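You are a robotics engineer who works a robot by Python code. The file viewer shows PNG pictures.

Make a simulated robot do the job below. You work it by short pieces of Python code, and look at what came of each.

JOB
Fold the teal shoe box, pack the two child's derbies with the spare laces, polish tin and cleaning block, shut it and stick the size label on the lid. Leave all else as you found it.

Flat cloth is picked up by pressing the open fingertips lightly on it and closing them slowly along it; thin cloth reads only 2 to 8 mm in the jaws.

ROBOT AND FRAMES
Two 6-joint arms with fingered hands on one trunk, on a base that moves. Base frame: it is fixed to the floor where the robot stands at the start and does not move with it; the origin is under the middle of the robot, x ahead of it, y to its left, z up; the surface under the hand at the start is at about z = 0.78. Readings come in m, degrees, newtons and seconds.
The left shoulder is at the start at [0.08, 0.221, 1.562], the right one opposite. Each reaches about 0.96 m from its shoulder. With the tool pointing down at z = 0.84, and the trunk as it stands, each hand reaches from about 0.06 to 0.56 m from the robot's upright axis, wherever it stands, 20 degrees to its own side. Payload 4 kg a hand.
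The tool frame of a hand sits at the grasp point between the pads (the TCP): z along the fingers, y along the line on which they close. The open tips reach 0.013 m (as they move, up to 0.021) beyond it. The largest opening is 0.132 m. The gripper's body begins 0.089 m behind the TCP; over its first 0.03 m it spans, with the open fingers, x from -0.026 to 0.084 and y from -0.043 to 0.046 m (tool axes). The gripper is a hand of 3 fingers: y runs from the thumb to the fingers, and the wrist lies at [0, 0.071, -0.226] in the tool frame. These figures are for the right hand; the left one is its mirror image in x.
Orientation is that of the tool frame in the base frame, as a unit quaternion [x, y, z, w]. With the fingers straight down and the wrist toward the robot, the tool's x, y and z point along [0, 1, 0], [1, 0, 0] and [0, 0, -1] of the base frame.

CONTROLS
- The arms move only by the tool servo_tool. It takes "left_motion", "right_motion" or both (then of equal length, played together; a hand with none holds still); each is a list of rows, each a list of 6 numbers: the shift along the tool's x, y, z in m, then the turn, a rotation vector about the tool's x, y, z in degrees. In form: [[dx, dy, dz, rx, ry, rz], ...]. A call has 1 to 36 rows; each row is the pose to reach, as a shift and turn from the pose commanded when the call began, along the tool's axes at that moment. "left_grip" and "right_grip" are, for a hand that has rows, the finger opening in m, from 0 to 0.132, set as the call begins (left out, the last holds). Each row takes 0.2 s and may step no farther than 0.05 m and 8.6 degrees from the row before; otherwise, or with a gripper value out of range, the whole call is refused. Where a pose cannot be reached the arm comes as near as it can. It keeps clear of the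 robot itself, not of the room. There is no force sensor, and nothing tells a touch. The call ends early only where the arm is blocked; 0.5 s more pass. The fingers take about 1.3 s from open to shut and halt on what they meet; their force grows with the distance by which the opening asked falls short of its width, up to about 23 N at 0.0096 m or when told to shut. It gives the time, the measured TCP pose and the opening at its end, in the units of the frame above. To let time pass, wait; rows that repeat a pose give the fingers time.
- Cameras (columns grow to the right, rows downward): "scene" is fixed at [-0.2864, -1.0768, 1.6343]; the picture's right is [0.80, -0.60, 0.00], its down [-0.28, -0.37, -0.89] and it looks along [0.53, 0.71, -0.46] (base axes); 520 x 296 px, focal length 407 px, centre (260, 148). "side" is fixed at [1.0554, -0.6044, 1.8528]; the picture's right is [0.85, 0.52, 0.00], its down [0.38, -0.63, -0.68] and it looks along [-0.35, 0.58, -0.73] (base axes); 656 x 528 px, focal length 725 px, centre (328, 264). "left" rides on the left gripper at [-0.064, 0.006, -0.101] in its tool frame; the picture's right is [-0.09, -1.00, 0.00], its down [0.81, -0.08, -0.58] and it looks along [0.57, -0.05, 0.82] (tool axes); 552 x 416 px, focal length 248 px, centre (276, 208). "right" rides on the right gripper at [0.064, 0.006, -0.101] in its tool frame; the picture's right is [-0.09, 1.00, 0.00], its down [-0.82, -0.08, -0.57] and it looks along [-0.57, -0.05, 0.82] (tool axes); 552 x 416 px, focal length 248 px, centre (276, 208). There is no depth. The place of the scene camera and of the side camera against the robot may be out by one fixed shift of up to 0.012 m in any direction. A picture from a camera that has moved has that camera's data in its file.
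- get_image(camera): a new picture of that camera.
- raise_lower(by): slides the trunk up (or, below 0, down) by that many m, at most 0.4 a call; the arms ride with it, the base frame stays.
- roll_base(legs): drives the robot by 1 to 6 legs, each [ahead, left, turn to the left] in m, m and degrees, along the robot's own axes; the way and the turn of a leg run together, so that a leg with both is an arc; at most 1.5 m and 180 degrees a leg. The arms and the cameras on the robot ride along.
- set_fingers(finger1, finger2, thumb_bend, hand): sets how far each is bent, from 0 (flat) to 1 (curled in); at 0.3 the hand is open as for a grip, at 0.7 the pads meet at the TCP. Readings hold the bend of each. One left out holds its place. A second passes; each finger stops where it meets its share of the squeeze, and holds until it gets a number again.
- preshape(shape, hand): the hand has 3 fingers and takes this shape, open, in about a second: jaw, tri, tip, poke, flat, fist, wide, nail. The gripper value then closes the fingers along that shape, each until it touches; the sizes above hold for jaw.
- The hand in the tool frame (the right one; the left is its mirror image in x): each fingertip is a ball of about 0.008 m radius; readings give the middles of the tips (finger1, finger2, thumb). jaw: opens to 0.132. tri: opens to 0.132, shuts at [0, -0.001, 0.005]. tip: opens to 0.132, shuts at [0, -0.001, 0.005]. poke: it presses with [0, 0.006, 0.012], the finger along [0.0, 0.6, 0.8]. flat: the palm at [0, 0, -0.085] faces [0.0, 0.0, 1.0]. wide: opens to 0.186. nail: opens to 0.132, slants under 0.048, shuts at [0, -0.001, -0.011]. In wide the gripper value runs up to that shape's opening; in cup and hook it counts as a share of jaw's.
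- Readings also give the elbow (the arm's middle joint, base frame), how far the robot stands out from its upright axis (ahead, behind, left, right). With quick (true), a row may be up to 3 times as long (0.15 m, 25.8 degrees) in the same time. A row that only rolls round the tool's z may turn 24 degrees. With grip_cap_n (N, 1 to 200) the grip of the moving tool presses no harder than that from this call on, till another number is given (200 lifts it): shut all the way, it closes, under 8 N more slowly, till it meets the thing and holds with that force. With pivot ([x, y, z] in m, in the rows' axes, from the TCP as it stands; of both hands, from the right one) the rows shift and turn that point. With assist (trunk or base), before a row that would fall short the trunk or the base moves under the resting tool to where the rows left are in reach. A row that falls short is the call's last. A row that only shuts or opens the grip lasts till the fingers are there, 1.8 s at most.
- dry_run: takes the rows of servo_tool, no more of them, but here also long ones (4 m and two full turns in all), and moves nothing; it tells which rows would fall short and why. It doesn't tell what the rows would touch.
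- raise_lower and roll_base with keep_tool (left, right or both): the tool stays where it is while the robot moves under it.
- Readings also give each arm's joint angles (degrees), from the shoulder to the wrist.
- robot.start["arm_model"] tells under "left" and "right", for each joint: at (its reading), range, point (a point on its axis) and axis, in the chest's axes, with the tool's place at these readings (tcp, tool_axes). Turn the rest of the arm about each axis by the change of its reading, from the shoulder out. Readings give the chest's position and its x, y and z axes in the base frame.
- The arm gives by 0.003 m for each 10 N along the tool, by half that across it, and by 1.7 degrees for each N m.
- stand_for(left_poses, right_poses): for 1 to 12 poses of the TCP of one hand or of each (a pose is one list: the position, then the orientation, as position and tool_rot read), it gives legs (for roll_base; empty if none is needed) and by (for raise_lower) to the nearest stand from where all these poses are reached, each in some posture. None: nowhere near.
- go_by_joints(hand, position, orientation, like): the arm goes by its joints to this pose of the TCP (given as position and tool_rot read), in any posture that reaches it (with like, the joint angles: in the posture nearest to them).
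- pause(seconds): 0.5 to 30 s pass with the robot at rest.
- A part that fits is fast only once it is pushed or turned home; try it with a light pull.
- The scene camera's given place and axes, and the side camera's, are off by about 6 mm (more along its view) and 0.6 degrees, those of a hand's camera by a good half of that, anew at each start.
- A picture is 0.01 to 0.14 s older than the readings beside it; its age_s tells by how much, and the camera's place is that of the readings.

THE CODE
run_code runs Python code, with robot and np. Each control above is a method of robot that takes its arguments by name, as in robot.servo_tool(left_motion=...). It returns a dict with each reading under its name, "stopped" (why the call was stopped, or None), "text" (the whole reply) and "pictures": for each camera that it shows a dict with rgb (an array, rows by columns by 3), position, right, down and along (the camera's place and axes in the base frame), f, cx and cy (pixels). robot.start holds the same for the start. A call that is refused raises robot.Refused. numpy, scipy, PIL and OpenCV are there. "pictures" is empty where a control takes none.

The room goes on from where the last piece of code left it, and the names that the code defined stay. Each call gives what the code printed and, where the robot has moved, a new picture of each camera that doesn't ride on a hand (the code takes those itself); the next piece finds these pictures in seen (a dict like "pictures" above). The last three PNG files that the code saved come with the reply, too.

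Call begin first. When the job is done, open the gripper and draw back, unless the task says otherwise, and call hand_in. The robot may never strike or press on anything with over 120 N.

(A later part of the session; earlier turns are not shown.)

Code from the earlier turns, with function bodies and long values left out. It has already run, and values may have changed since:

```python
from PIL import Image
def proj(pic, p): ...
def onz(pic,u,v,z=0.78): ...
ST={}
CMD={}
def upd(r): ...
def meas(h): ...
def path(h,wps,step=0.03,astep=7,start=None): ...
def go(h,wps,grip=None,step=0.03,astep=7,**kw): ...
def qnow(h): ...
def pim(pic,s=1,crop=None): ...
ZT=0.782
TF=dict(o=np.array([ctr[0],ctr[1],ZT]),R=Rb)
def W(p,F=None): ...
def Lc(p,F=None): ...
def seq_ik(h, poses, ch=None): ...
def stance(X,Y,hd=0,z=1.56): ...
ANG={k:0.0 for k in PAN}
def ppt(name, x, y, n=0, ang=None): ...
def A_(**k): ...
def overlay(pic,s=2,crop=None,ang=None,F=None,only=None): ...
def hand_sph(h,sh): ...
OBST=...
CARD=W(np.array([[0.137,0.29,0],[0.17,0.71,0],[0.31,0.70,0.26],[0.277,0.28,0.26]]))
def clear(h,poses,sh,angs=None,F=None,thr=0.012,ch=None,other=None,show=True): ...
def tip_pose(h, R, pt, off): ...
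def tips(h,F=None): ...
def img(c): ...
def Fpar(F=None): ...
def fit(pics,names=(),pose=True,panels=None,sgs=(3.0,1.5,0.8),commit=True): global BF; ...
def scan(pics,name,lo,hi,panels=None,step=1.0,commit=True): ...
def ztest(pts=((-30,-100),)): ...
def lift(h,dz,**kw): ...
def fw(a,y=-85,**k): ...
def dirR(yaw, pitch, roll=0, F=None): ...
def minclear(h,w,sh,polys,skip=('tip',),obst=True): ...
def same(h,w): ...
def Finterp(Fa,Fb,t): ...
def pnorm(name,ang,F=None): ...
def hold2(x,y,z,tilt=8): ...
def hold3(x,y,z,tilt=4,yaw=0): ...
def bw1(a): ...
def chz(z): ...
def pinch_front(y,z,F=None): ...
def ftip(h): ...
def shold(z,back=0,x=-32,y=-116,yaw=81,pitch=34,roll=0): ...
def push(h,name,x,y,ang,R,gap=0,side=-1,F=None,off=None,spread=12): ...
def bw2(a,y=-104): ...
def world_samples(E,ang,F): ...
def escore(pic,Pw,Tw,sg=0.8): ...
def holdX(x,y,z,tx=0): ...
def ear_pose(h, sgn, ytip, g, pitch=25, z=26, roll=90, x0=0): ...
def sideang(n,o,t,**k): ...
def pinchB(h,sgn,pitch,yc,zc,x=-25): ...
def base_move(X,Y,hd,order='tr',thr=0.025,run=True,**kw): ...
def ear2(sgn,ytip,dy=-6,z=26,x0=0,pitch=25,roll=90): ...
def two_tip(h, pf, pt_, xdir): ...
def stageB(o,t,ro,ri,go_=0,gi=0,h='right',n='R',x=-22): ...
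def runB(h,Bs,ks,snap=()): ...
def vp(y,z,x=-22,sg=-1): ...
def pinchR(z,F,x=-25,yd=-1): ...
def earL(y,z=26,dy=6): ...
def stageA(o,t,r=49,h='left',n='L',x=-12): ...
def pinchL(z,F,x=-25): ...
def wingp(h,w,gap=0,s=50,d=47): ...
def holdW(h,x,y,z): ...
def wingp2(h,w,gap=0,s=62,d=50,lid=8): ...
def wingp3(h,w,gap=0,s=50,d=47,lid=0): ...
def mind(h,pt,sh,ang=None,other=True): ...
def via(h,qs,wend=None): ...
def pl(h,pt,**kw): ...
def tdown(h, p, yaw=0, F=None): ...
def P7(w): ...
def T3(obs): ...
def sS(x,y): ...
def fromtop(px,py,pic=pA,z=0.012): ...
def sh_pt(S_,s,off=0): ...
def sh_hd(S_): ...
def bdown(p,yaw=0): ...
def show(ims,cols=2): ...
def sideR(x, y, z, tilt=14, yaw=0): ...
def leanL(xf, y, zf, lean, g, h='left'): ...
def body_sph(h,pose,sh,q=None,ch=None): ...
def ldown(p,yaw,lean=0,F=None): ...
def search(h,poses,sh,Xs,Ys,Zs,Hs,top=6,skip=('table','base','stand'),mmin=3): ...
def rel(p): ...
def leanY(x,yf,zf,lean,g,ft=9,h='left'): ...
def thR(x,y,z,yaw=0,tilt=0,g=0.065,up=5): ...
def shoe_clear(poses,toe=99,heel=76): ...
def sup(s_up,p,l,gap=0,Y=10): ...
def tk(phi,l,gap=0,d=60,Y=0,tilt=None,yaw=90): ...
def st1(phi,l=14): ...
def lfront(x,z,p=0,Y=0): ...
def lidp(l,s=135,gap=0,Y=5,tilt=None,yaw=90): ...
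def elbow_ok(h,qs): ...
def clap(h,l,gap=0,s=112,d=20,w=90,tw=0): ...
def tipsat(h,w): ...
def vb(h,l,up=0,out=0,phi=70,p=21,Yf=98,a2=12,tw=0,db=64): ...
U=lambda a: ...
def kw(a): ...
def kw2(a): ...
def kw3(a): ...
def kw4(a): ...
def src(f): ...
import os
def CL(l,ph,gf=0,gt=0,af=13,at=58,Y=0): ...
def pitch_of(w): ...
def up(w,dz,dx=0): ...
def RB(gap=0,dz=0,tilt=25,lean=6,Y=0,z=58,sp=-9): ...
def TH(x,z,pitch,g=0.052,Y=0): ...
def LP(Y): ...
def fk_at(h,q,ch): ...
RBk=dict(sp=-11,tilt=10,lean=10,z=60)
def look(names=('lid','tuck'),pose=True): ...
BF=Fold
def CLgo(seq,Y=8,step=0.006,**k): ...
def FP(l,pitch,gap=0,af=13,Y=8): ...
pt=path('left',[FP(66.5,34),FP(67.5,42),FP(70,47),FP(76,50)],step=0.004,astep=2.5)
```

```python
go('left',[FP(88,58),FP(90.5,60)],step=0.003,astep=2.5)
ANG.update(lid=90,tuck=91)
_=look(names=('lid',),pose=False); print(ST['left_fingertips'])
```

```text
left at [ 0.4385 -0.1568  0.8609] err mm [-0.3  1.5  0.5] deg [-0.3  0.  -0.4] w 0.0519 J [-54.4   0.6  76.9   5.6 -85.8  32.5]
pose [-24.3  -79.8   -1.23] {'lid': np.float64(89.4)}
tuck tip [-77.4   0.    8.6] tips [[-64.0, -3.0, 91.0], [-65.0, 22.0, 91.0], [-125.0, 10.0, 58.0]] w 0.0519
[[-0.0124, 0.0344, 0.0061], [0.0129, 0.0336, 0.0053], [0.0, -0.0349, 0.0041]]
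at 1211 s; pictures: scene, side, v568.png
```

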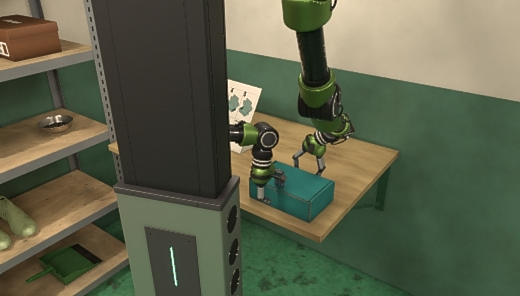

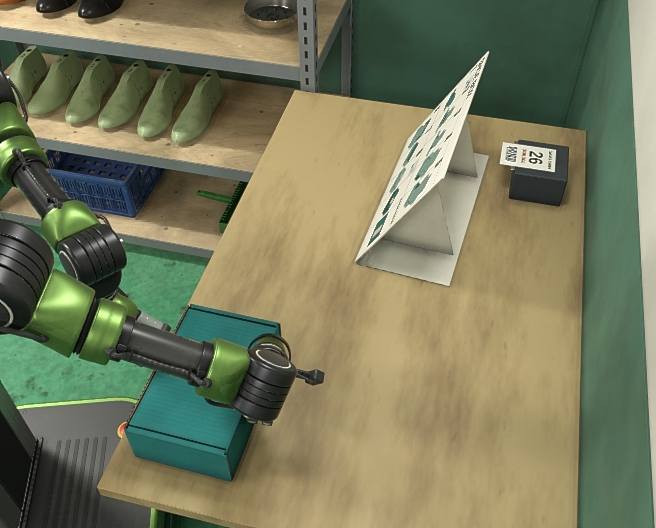

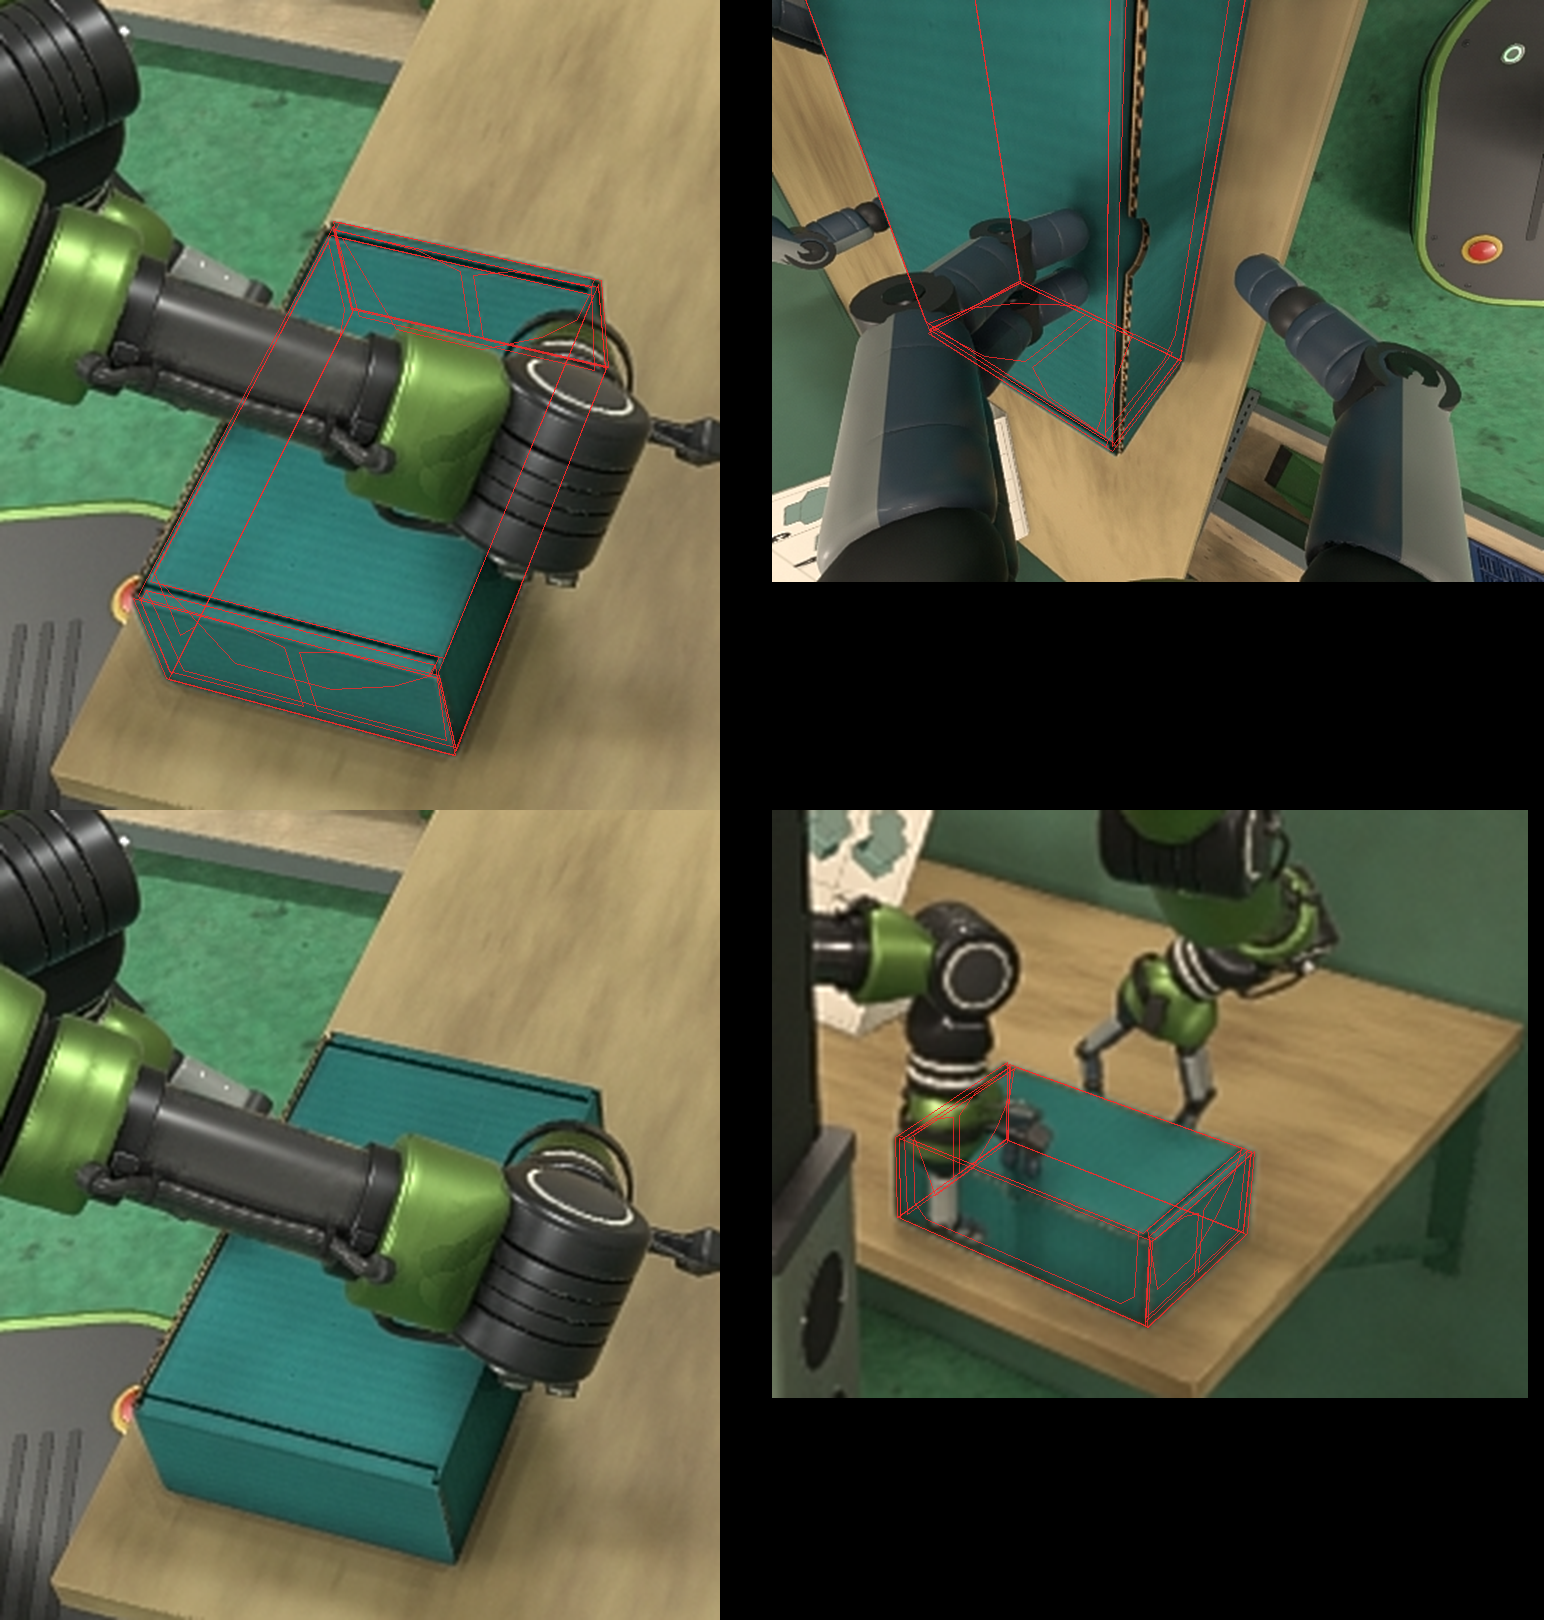

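```python
go('left',[FP(91.6,60)],step=0.002)
print(tips('left').round(1),ST['left_fingertips'])
upd(robot.pause(seconds=3))
q0=img('left')
go('left',[FP(90,60,gap=14)],step=0.002)
upd(robot.pause(seconds=2))
_=look(names=('lid',),pose=False); show([overlay(q0,2)],1)
```

```text
left at [ 0.4381 -0.158   0.8579] err mm [-0.6  0.4  0.3] deg [-0.1  0.  -0.4] w 0.0519 J [-54.4   0.8  76.1   5.6 -85.2  32.4]
[[ -65.2   -4.1   87.8]
 [ -66.1   21.2   88. ]
 [-126.2    8.7   54.9]] [[-0.0124, 0.0344, 0.0061], [0.0129, 0.0336, 0.0053], [0.0, -0.0349, 0.0041]]
left at [ 0.4387 -0.1567  0.8747] err mm [-0.2  1.6 -0.9] deg [-0.2  0.1 -0.4] w 0.0516 J [-54.3   0.   80.    5.6 -88.4  32.6]
pose [-24.3  -79.8   -1.23] {'lid': np.float64(86.9)}
tuck tip [-80.5   0.   15.6] tips [[-65.0, -3.0, 105.0], [-66.0, 22.0, 105.0], [-126.0, 10.0, 72.0]] w 0.0516
at 1219 s; pictures: scene, side, v569.png, v570.png
```

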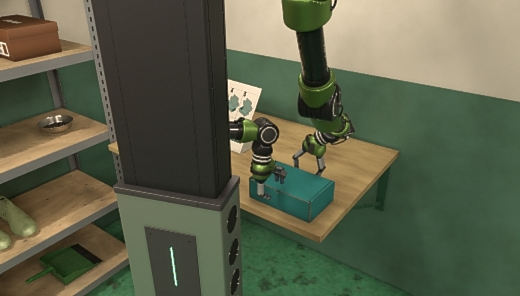

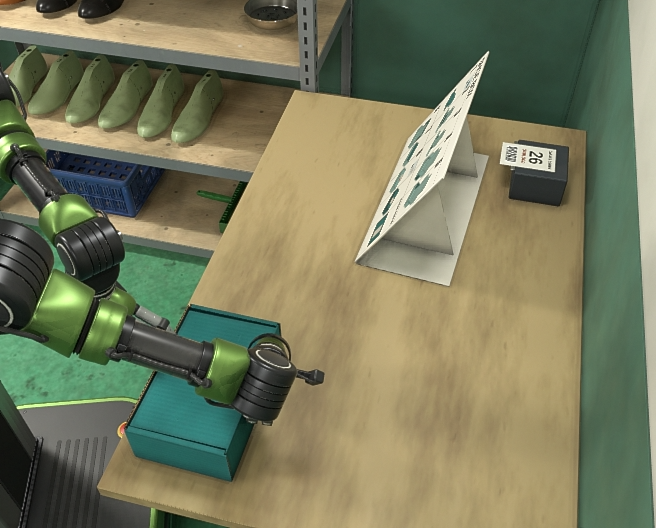

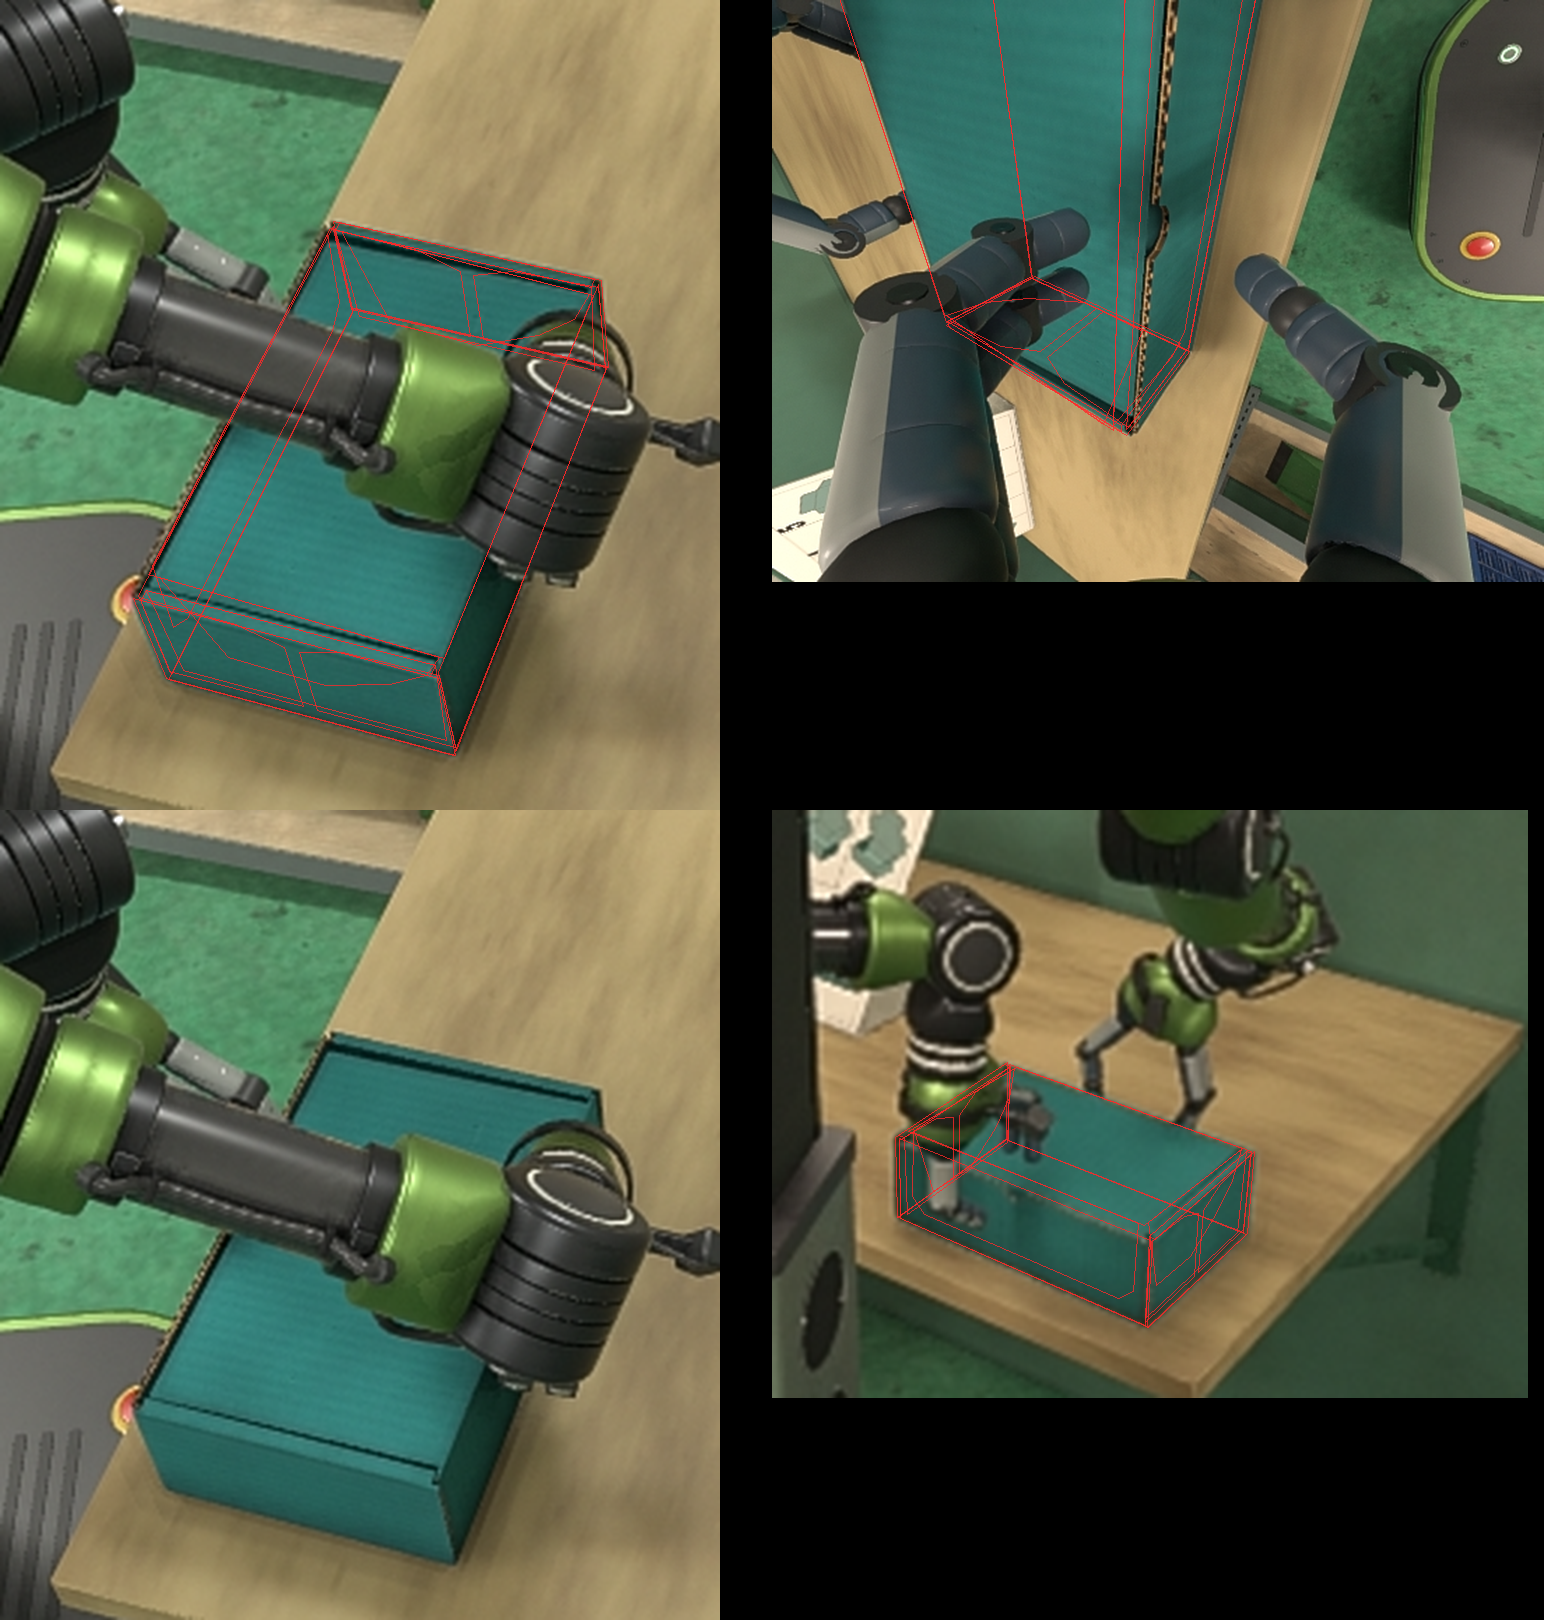

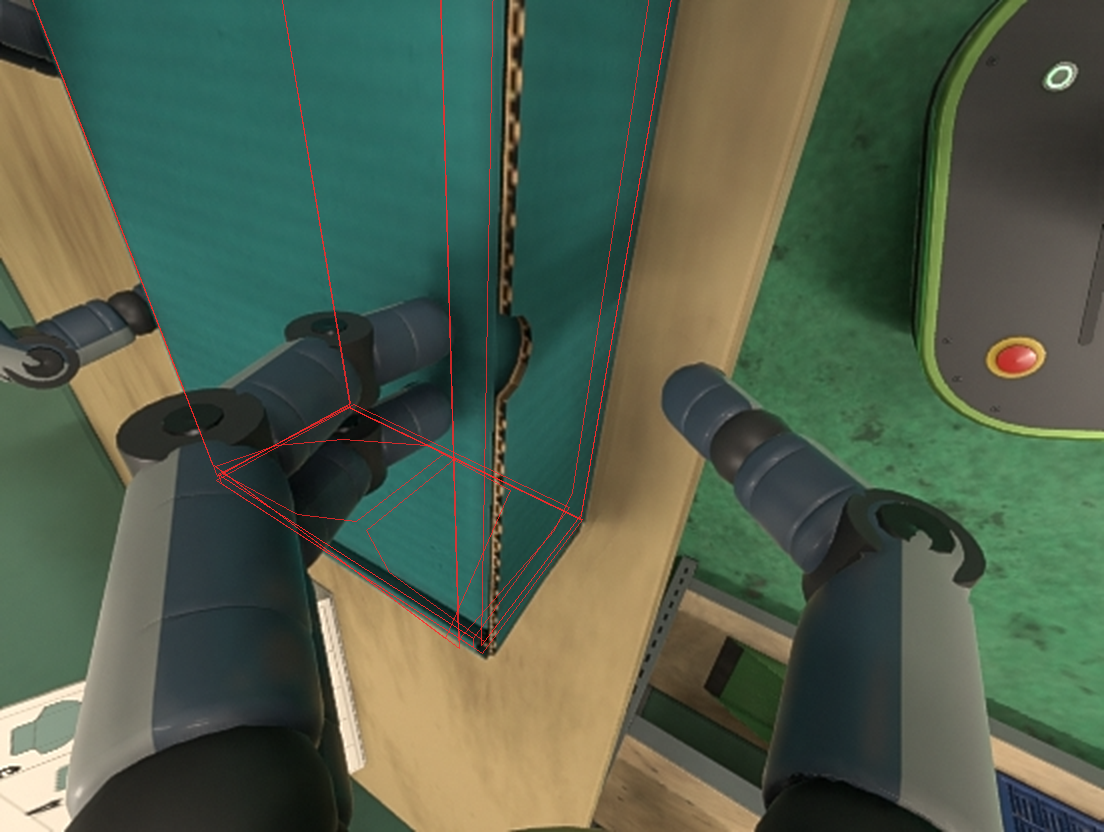

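```python
ANG.update(lid=91,tuck=90)
go('right',[RB(gap=25,**RBk)[0],RB(gap=40,dz=140,**RBk)[0]],step=0.025)
go('left',[up(CMD['left'],70,-10)],step=0.02)
print(OBST); print((Lc(CARD)*1000).round())
p=img('side')
show([pim(p,4,(340,40,600,300)),overlay(p,4,(100,260,330,500))],2)
```

```text
right at [ 0.6635 -0.1012  0.9825] err mm [-3.3  0.9  0.5] deg [-0.  -0.1 -0.2] w 0.0509 J [  9.8  17.6  71.5  51.8 -93.9  95.6]
left at [ 0.429  -0.1599  0.945 ] err mm [-0.3  1.1 -0.6] deg [-0.2  0.1 -0.4] w 0.0516 J [ -55.2   -3.2   95.2    5.9 -100.3   34.7]
{'table': ([-0.1466, -0.267, -0.032], [0.577, 0.84, 0]), 'wall': ([0.577, -2, -1], [1, 2, 2]), 'stand': ([0.13, 0.275, 0], [0.35, 0.72, 0.01]), 'rack': ([-1.3, 0.89, -1], [0.0, 1.4, 1.5]), 'disp': ([0.385, 0.56, 0], [0.53, 0.69, 0.075])}
[[137. 290.   0.]
 [170. 710.   0.]
 [310. 700. 260.]
 [277. 280. 260.]]
at 1222 s; pictures: scene, side
```

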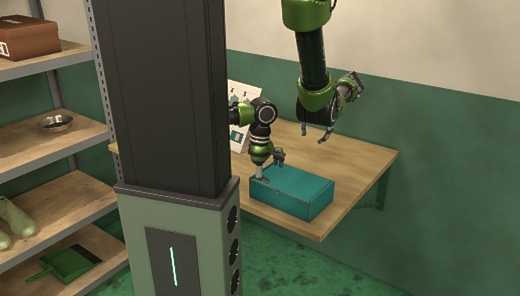

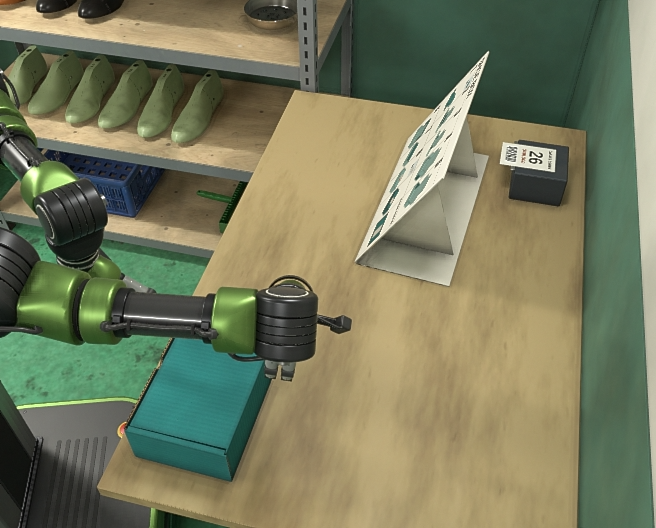

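```python
import time
show([pim(p,4,(340,40,600,300))],1); show([pim(p,10,(485,125,585,215))],1); time.sleep(0.3)
```

```text
at 1222 s; pictures: v572.png, v573.png
```

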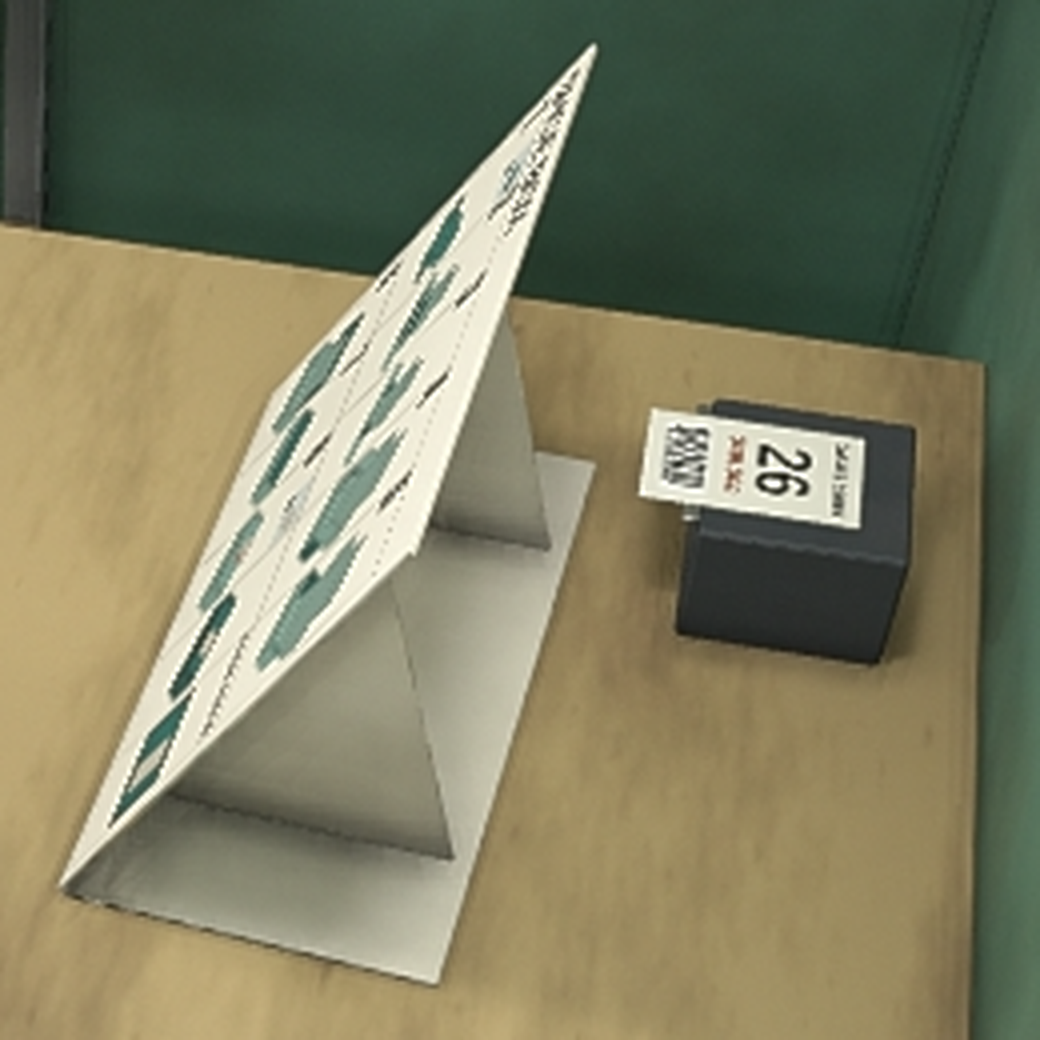

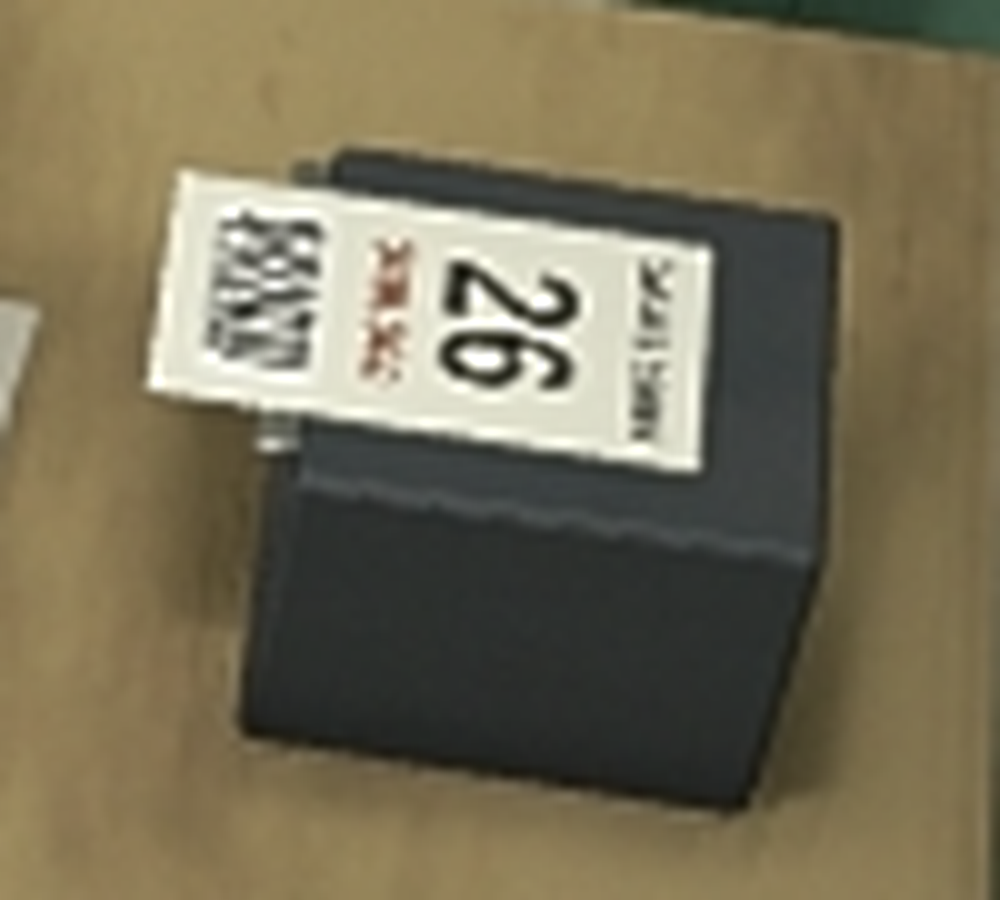

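```python
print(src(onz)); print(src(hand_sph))
def T(pic,u,v,z): return (Lc(onz(pic,(u,v),ZT+z/1000))*1000).round(1)
c1=lambda x,y:(340+x/4,40+y/4); c2=lambda x,y:(485+x/10,125+y/10)
try:
    for n,xy in dict(gus1b=(453,857),gus1f=(172,797),gus2b=(550,548),foot1=(438,983),foot2=(596,461),footf=(60,888)).items(): print(n,T(p,*c1(*xy),1))
    for n,xy in dict(dfb=(243,733),dbb=(748,808)).items(): print(n,T(p,*c2(*xy),-2))
    for z in (66,70,74):
        print(z,[ (n,T(p,*c2(*xy),z).tolist()[:2]) for n,xy in dict(dft=(298,482),dbt=(815,555),lFR=(146,388),lFL=(182,170),lBL=(713,246),lBR=(700,472),bar=(257,448)).items()])
except Exception as e: print(e)
```

```text
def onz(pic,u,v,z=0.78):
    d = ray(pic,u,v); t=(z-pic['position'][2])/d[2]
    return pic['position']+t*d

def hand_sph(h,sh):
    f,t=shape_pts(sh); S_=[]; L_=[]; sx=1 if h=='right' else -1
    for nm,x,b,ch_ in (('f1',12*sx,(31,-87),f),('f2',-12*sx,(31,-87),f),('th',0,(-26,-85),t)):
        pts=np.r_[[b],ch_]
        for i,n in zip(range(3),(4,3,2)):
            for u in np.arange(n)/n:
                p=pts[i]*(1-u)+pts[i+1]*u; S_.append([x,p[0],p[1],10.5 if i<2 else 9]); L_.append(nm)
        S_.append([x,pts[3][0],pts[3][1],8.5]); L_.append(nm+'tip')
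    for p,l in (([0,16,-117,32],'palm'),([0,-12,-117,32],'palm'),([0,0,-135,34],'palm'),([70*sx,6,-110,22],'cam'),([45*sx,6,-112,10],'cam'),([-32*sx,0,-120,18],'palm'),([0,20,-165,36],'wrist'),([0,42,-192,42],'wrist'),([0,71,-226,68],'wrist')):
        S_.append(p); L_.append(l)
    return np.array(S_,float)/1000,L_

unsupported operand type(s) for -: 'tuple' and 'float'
at 1222 s; pictures: none, as the robot has not moved
```

```python
def T(pic,u,v,z): return (Lc(onz(pic,u,v,ZT+z/1000))*1000).round(1)
for n,xy in dict(gus1b=(453,857),gus1f=(172,797),gus2b=(550,548),foot1=(438,983),foot2=(596,461),footf=(60,888)).items(): print(n,T(p,*c1(*xy),1))
for n,xy in dict(dfb=(243,733),dbb=(748,808)).items(): print(n,T(p,*c2(*xy),-2))
for z in (62,66,70,74):
    print(z,[ (n,T(p,*c2(*xy),z).tolist()[:2]) for n,xy in dict(dft=(298,482),dbt=(815,555),lFR=(146,388),lFL=(182,170),lBL=(713,246),lBR=(700,472),bar=(257,448)).items()])
for z in (230,245,260,275): print(z,T(p,*c1(413,556),z),T(p,*c1(595,44),z))
```

```text
gus1b [322.1 361.3   1. ]
gus1f [176.9 368.5   1. ]
gus2b [342.3 611.4   1. ]
foot1 [326.5 275.9   1. ]
foot2 [359.2 694.7   1. ]
footf [135.6 292.5   1. ]
dfb [417.2 560.8  -2. ]
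dbb [524.1 562.9  -2. ]
62 [('dft', [416.7, 568.8]), ('dbt', [523.1, 571.2]), ('lFR', [382.7, 592.3]), ('lFL', [383.4, 670.0]), ('lBL', [498.2, 671.0]), ('lBR', [498.7, 592.6]), ('bar', [407.4, 577.9])]
66 [('dft', [416.4, 563.8]), ('dbt', [522.4, 566.2]), ('lFR', [382.5, 587.2]), ('lFL', [383.2, 664.7]), ('lBL', [497.5, 665.6]), ('lBR', [498.1, 587.6]), ('bar', [407.1, 572.9])]
70 [('dft', [416.1, 558.8]), ('dbt', [521.6, 561.2]), ('lFR', [382.4, 582.1]), ('lFL', [383.0, 659.3]), ('lBL', [496.9, 660.3]), ('lBR', [497.4, 582.5]), ('bar', [406.8, 567.9])]
74 [('dft', [415.7, 553.8]), ('dbt', [520.9, 556.2]), ('lFR', [382.2, 577.0]), ('lFL', [382.8, 653.9]), ('lBL', [496.2, 654.9]), ('lBR', [496.8, 577.4]), ('bar', [406.5, 562.9])]
230 [283.4 313.7 230. ] [317.1 751.8 230. ]
245 [284.3 295.8 245. ] [317.4 726.  245. ]
260 [285.2 278.  260. ] [317.7 700.3 260. ]
275 [286.1 260.1 275. ] [318.  674.5 275. ]
at 1222 s; pictures: none, as the robot has not moved
```

```python
CARD=np.array([W([0.1356,0.2925,0]),W([0.169,0.713,0]),W([0.318,0.702,0.262]),W([0.285,0.277,0.262])])
OBST['gus1']=([0.18,0.355,0],[0.325,0.372,0.2]); OBST['gus2']=([0.2,0.605,0],[0.345,0.625,0.2]); OBST['stand']=([0.13,0.275,0],[0.362,0.72,0.005])
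OBST['disp']=([0.417,0.56,0],[0.527,0.69,0.068])
def LG(yaw=-58,pitch=5,back=0,dz=0,P=(396,640,68.5),dx=0,dy=0):
    R=dirR(yaw,pitch,0,TF); return (W((np.array(P)+[dx,dy,dz])/1000)-R.apply([0,0,0.005+back/1000]),R)
for yaw in (-50,-60,-75,-90):
    print('yaw',yaw); Lp=[LG(yaw,back=60,dz=120),LG(yaw,back=60),LG(yaw),LG(yaw,dz=80),LG(yaw,dz=230,dy=40)]
    clear('left',Lp,0.015,thr=0.04,ch=stance(5,5))
    o=search('left',Lp,0.015,np.arange(-0.40,-0.19,0.05),np.arange(0.3,0.56,0.05),[1.3,1.4,1.5],(-15,0,15),top=5)
print([ (k,ST[k]) for k in ST if 'stand' in k])
```

```text
yaw -50
left near: card-cam -16@3, card-f1 4@0, disp-f2tip 9@2, disp-thtip 15@2, stand-th 15@2, disp-f2 17@2, card-palm 18@3, disp-th 19@2, table-th 20@2, disp-f1tip 24@2, card-f2 26@0, gus2-f1 26@2, card-wrist 28@3, disp-f1 31@2, stand-palm 32@2, gus2-f1tip 34@2, card-th 35@4, table-palm 35@2, gus2-cam 35@2, gus2-th 39@2
27.7 13.2 28 ('card', 'wrist') -0.4 0.3 1.3 -15 [52.0, 39.0, 63.0, -135.0, 96.0, 101.0]
27.7 12.9 28 ('card', 'wrist') -0.4 0.35 1.3 -15 [48.0, 33.0, 72.0, -135.0, 96.0, 106.0]
27.7 13.2 28 ('card', 'wrist') -0.4 0.39999999999999997 1.3 -15 [44.0, 29.0, 79.0, -136.0, 96.0, 111.0]
27.7 19.9 28 ('card', 'wrist') -0.4 0.39999999999999997 1.3 0 [24.0, 35.0, 69.0, -137.0, 89.0, 112.0]
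27.7 14.1 28 ('card', 'wrist') -0.4 0.44999999999999996 1.3 -15 [39.0, 26.0, 85.0, -137.0, 94.0, 116.0]
yaw -60
left near: card-cam -9@3, disp-f2tip 9@2, disp-thtip 14@2, disp-f2 16@2, stand-th 17@2, disp-th 18@2, table-th 20@2, card-f1 20@0, disp-f1tip 26@2, gus2-f1 30@2, disp-f1 31@2, gus2-f1tip 33@2, table-palm 35@2, stand-palm 35@2, card-palm 38@3
50.3 20.6 50 ('card', 'wrist') -0.25000000000000006 0.49999999999999994 1.5 -15 [42.0, 7.0, 78.0, -135.0, 85.0, 88.0]
50.3 17.7 50 ('card', 'wrist') -0.20000000000000007 0.44999999999999996 1.5 0 [30.0, 9.0, 75.0, -135.0, 86.0, 86.0]
50.3 17.5 50 ('card', 'wrist') -0.20000000000000007 0.49999999999999994 1.5 -15 [46.0, 0.0, 86.0, -135.0, 88.0, 87.0]
49.7 16.6 50 ('card', 'wrist') -0.30000000000000004 0.44999999999999996 1.4 0 [24.0, 23.0, 73.0, -135.0, 90.0, 98.0]
46.9 17.9 47 ('rack', 'arm') -0.25000000000000006 0.44999999999999996 1.4 15 [8.0, 23.0, 72.0, -135.0, 89.0, 99.0]
yaw -75
left near: disp-f2tip 8@2, disp-thtip 13@2, disp-th 15@2, disp-f2 15@2, card-cam 18@3, table-th 20@2, stand-th 23@2, disp-f1tip 27@2, disp-f1 31@2, gus2-f1 33@2, gus2-f1tip 33@2, table-palm 35@2
34.6 12.4 35 ('rack', 'arm') -0.20000000000000007 0.5499999999999999 1.5 -15 [39.0, 8.0, 76.0, -136.0, 92.0, 80.0]
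26.7 8.9 66 ('rack', 'arm') -0.20000000000000007 0.49999999999999994 1.5 -15 [45.0, 12.0, 71.0, -137.0, 96.0, 75.0]
21.5 7.2 37 ('rack', 'arm') -0.20000000000000007 0.44999999999999996 1.4 15 [10.0, 29.0, 63.0, -135.0, 98.0, 85.0]
19.0 6.3 33 ('rack', 'arm') -0.30000000000000004 0.49999999999999994 1.4 -15 [39.0, 26.0, 68.0, -135.0, 99.0, 86.0]
17.9 7.9 18 ('rack', 'arm') -0.25000000000000006 0.49999999999999994 1.4 0 [21.0, 24.0, 70.0, -135.0, 98.0, 89.0]
yaw -90
left near: disp-f2tip 8@2, disp-th 10@2, disp-thtip 12@2, disp-f2 15@2, table-th 20@2, disp-f1tip 27@2, disp-f1 31@2, stand-th 32@2, gus2-f1tip 33@2, gus2-f1 35@2, table-palm 35@2
[('stands out', [0.658, 0.29, 0.32, 0.364])]
at 1222 s; pictures: none, as the robot has not moved
```

```python
yw=-66
Lp=[LG(yw,back=110,dz=160),LG(yw,back=70,dz=20),LG(yw,back=50),LG(yw),LG(yw,dz=40,dy=10),LG(yw,dz=120,dy=70),LG(yw,dz=250,dy=70)]
clear('left',Lp,0.015,thr=0.03,ch=stance(5,5))
o=search('left',Lp,0.015,np.arange(-0.34,-0.19,0.03),np.arange(0.40,0.56,0.03),[1.42,1.47,1.52],(-20,-10,0),top=8)
print(qnow('left'),qnow('right'))
```

```text
left near: disp-f2tip 8@3, disp-thtip 14@3, disp-f2 16@3, disp-th 17@3, stand-th 19@3, table-th 20@3, card-cam 21@4, disp-f1tip 26@3
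38.6 14.3 39 ('rack', 'arm') -0.19000000000000017 0.5200000000000001 1.52 -10 [43.0, 4.0, 86.0, -135.0, 97.0, 83.0]
38.2 12.7 48 ('rack', 'arm') -0.19000000000000017 0.5500000000000002 1.52 -20 [55.0, -1.0, 92.0, -136.0, 98.0, 82.0]
37.5 12.5 52 ('rack', 'arm') -0.22000000000000014 0.5200000000000001 1.52 -20 [56.0, 5.0, 84.0, -136.0, 98.0, 81.0]
36.8 12.3 55 ('rack', 'arm') -0.19000000000000017 0.4900000000000001 1.52 -10 [47.0, 6.0, 83.0, -136.0, 98.0, 80.0]
35.7 14.6 36 ('rack', 'arm') -0.22000000000000014 0.5500000000000002 1.52 -20 [53.0, 3.0, 87.0, -135.0, 96.0, 84.0]
34.3 11.4 36 ('rack', 'arm') -0.2800000000000001 0.5200000000000001 1.47 -20 [52.0, 13.0, 83.0, -135.0, 100.0, 89.0]
34.0 11.3 38 ('rack', 'arm') -0.2500000000000001 0.4900000000000001 1.47 -10 [42.0, 14.0, 81.0, -135.0, 100.0, 88.0]
33.8 11.3 42 ('rack', 'arm') -0.22000000000000014 0.4600000000000001 1.47 0 [33.0, 16.0, 78.0, -135.0, 100.0, 87.0]
[ -55.2   -3.2   95.2    5.9 -100.3   34.7] [  9.8  17.7  71.3  51.8 -93.9  95.6]
at 1222 s; pictures: none, as the robot has not moved
```

```python
S=(-0.25,0.49,-12,1.48); chS=stance(*S)
qLp=np.array([15,-5,118,35,-100,-90.]); qRp=np.array([72,5,112,48,-100,92.])
for h,q in (('left',qLp),('right',qRp)):
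    w=fk_at(h,q,chS); print(h,(Lc(w[0])*1000).round(),elbow_ok(h,q)); clear(h,[w],0.05,ch=chS,thr=0.08)
assert base_move(-0.72,-0.09,0,'tr')
ptR=via('right',[qRp]); print(len(ptR),mind('right',ptR,0.05))
pl('right',ptR,chk=False)
ptL=via('left',[qLp]); print(len(ptL),mind('left',ptL,0.052))
pl('left',ptL[:14],chk=False); pl('left',ptL[14:],chk=False)
```

```text
left [229. 509. 293.] 137
left near: card-th 42@0, card-thtip 47@0, gus2-th 56@0, card-palm 65@0
right [ -76. -182.  243.] 197
right near: 
base [-0.7197 -0.0944  0.7972] [-0.1261, -0.3569, 17.6]
17 (0.1, None)
right at [ 0.3553 -0.8599  1.1231] err mm [-0.7 -3.  -0.2] deg [ 0.   0.1 -0. ] w 0.0509 J [  73.     5.2  111.8   48.4 -100.7   91.6]
13 (0.1, None)
left at [ 0.2831 -0.1053  1.1742] err mm [2.5 0.4 0.4] deg [-0.1 -0.1 -0. ] w 0.0516 J [ 14.7  -5.5 118.8  35.1 -99.9 -89.8]
Traceback (most recent call last):
  File "code252", line 9, in <module>
    pl('left',ptL[:14],chk=False); pl('left',ptL[14:],chk=False)
                                   ~~^^^^^^^^^^^^^^^^^^^^^^^^^^^
  File "code121", line 6, in pl
    def pl(h,pt,**kw): return play(**{'L' if h=='left' else 'R':pt},**kw)
                              ~~~~^^^^^^^^^^^^^^^^^^^^^^^^^^^^^^^^^^^^^^^
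  File "code5", line 45, in play
    n=max(len(v) for v in T.values())
ValueError: max() iterable argument is empty
at 1233 s; pictures: scene, side
```

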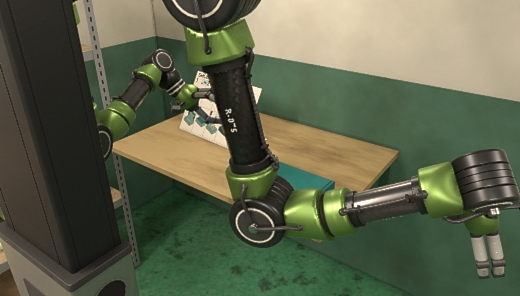

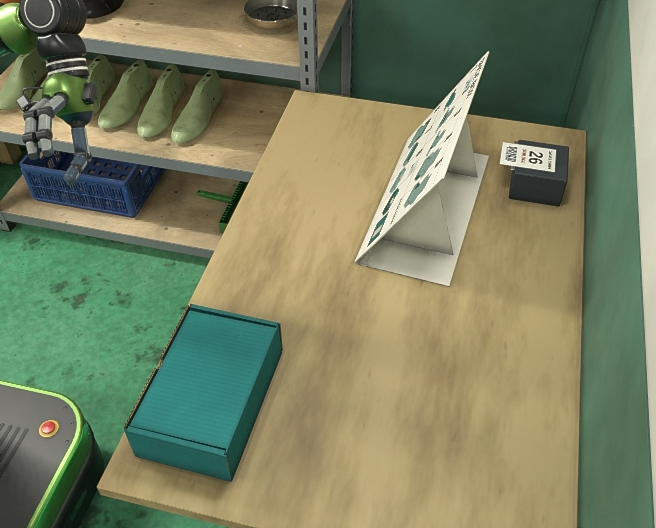

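```python
p=img('side'); fit([p],()) 
assert base_move(-0.55,0.49,-12,'rt')
print(ST['stands out'], (Lc(meas('left')[0])*1000).round())
q=img('left'); print(TF['R'].inv().apply(q['along']).round(2),(Lc(q['position'])*1000).round())
show([pim(q,2)],1)
```

```text
pose [-25.2997 -79.8775  -1.1104] {}
base [-0.5428  0.4891  0.798 ] [-0.1297, 0.2501, 4.5] None
[0.486, 0.29, 0.363, 0.677] [-65. 502. 391.]
[ 0.57 -0.81 -0.13] [-130.  603.  410.]
at 1238 s; pictures: scene, side, v574.png
```

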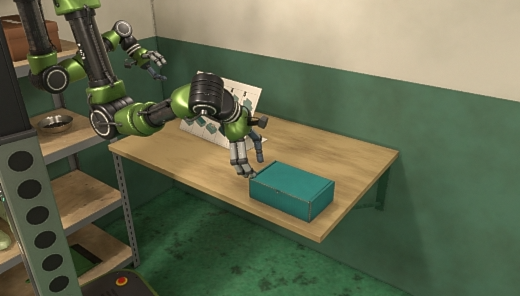

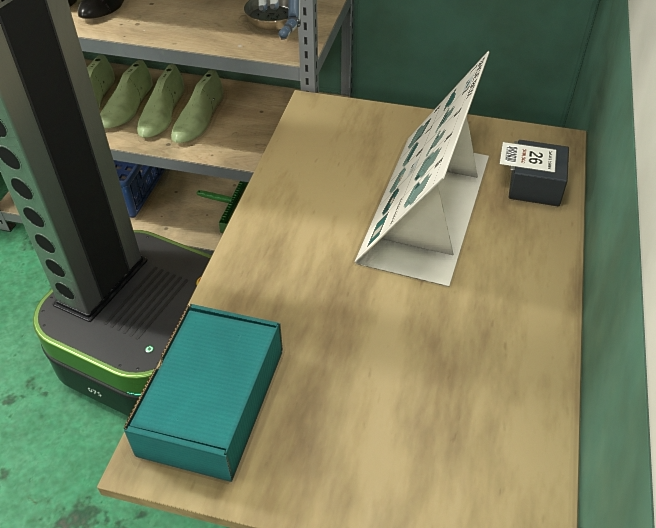

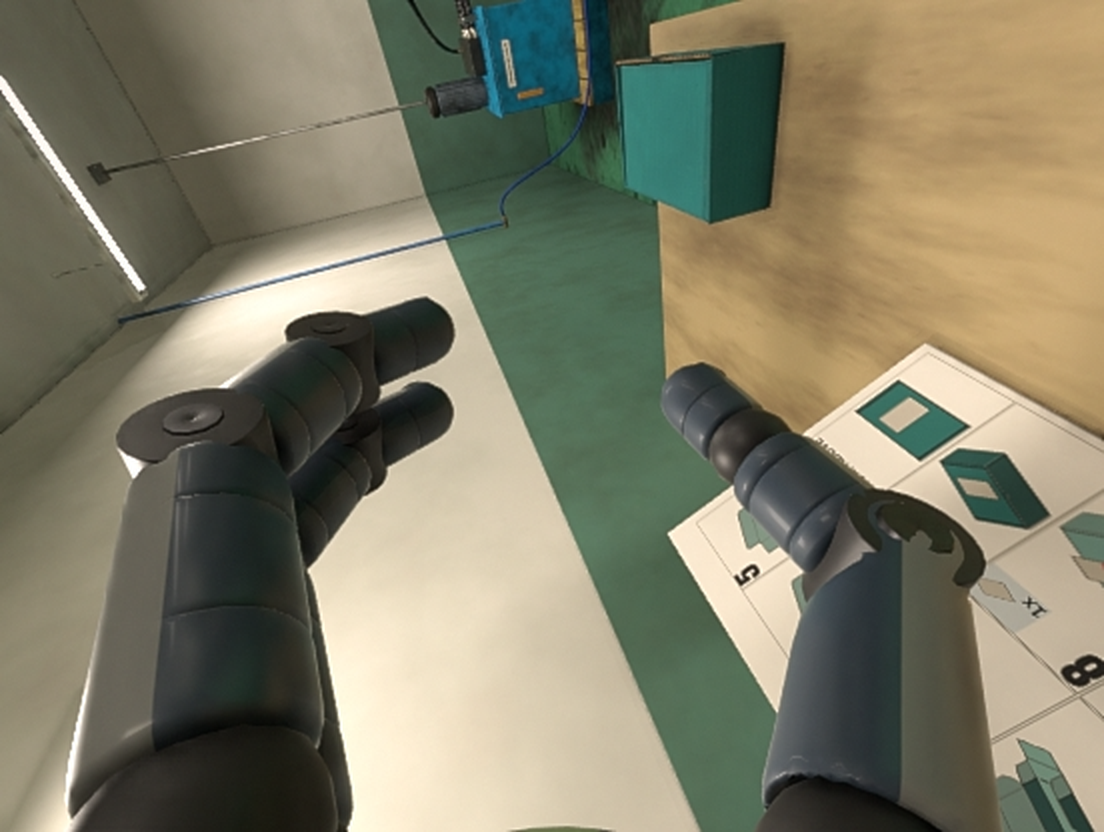

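```python
import cv2
def cardview(pic,ur,vr,res=0.2):
    o=CARD[0]; ex=(CARD[1]-CARD[0]); ex/=np.linalg.norm(ex); ev=CARD[3]-CARD[0]; ev-=ex*(ev@ex); ev/=np.linalg.norm(ev)
    U,Vv=np.meshgrid(np.arange(ur[1],ur[0],-res),np.arange(vr[1],vr[0],-res))
    P=o+U[...,None]*ex/1000+Vv[...,None]*ev/1000
    uv=proj(pic,P.reshape(-1,3)).reshape(U.shape+(2,)).astype(np.float32)
    return Image.fromarray(cv2.remap(np.asarray(pic['rgb']).astype(np.uint8),uv[...,0]-0.5,uv[...,1]-0.5,cv2.INTER_CUBIC))
show([cardview(q,(-20,260),(-20,170),0.22)],1)
print([f for f in sorted(os.listdir('.'),key=os.path.getmtime) if f.endswith('.png')][:80])
```

```text
['sc.png', 'card.png', 'l3.png', 'l1.png', 'l2.png', 't2.png', 't3.png', 't1.png', 'h.png', 'r.png', 's.png', 'l.png', 'b.png', 'c.png', 'a.png', 'v1.png', 'v2.png', 'v3.png', 'v4.png', 'v5.png', 'v6.png', 'v7.png', 'v8.png', 'v9.png', 'v10.png', 'v11.png', 'v12.png', 'v13.png', 'v14.png', 'v15.png', 'v16.png', 'v17.png', 'v18.png', 'v19.png', 'v20.png', 'v21.png', 'v22.png', 'v23.png', 'v24.png', 'v25.png', 'v26.png', 'v27.png', 'v28.png', 'v29.png', 'v30.png', 'v31.png', 'v32.png', 'v33.png', 'v34.png', 'v35.png', 'v36.png', 'v37.png', 'v38.png', 'v39.png', 'v40.png', 'v41.png', 'v42.png', 'v43.png', 'v44.png', 'v45.png', 'v46.png', 'v47.png', 'v48.png', 'v49.png', 'v50.png', 'v51.png', 'v52.png', 'v53.png', 'v54.png', 'v55.png', 'v57.png', 'v558.png', 'v559.png', 'v560.png', 'v561.png', 'v562.png', 'v563.png', 'v564.png', 'v565.png', 'v566.png']
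at 1238 s; pictures: v575.png
```

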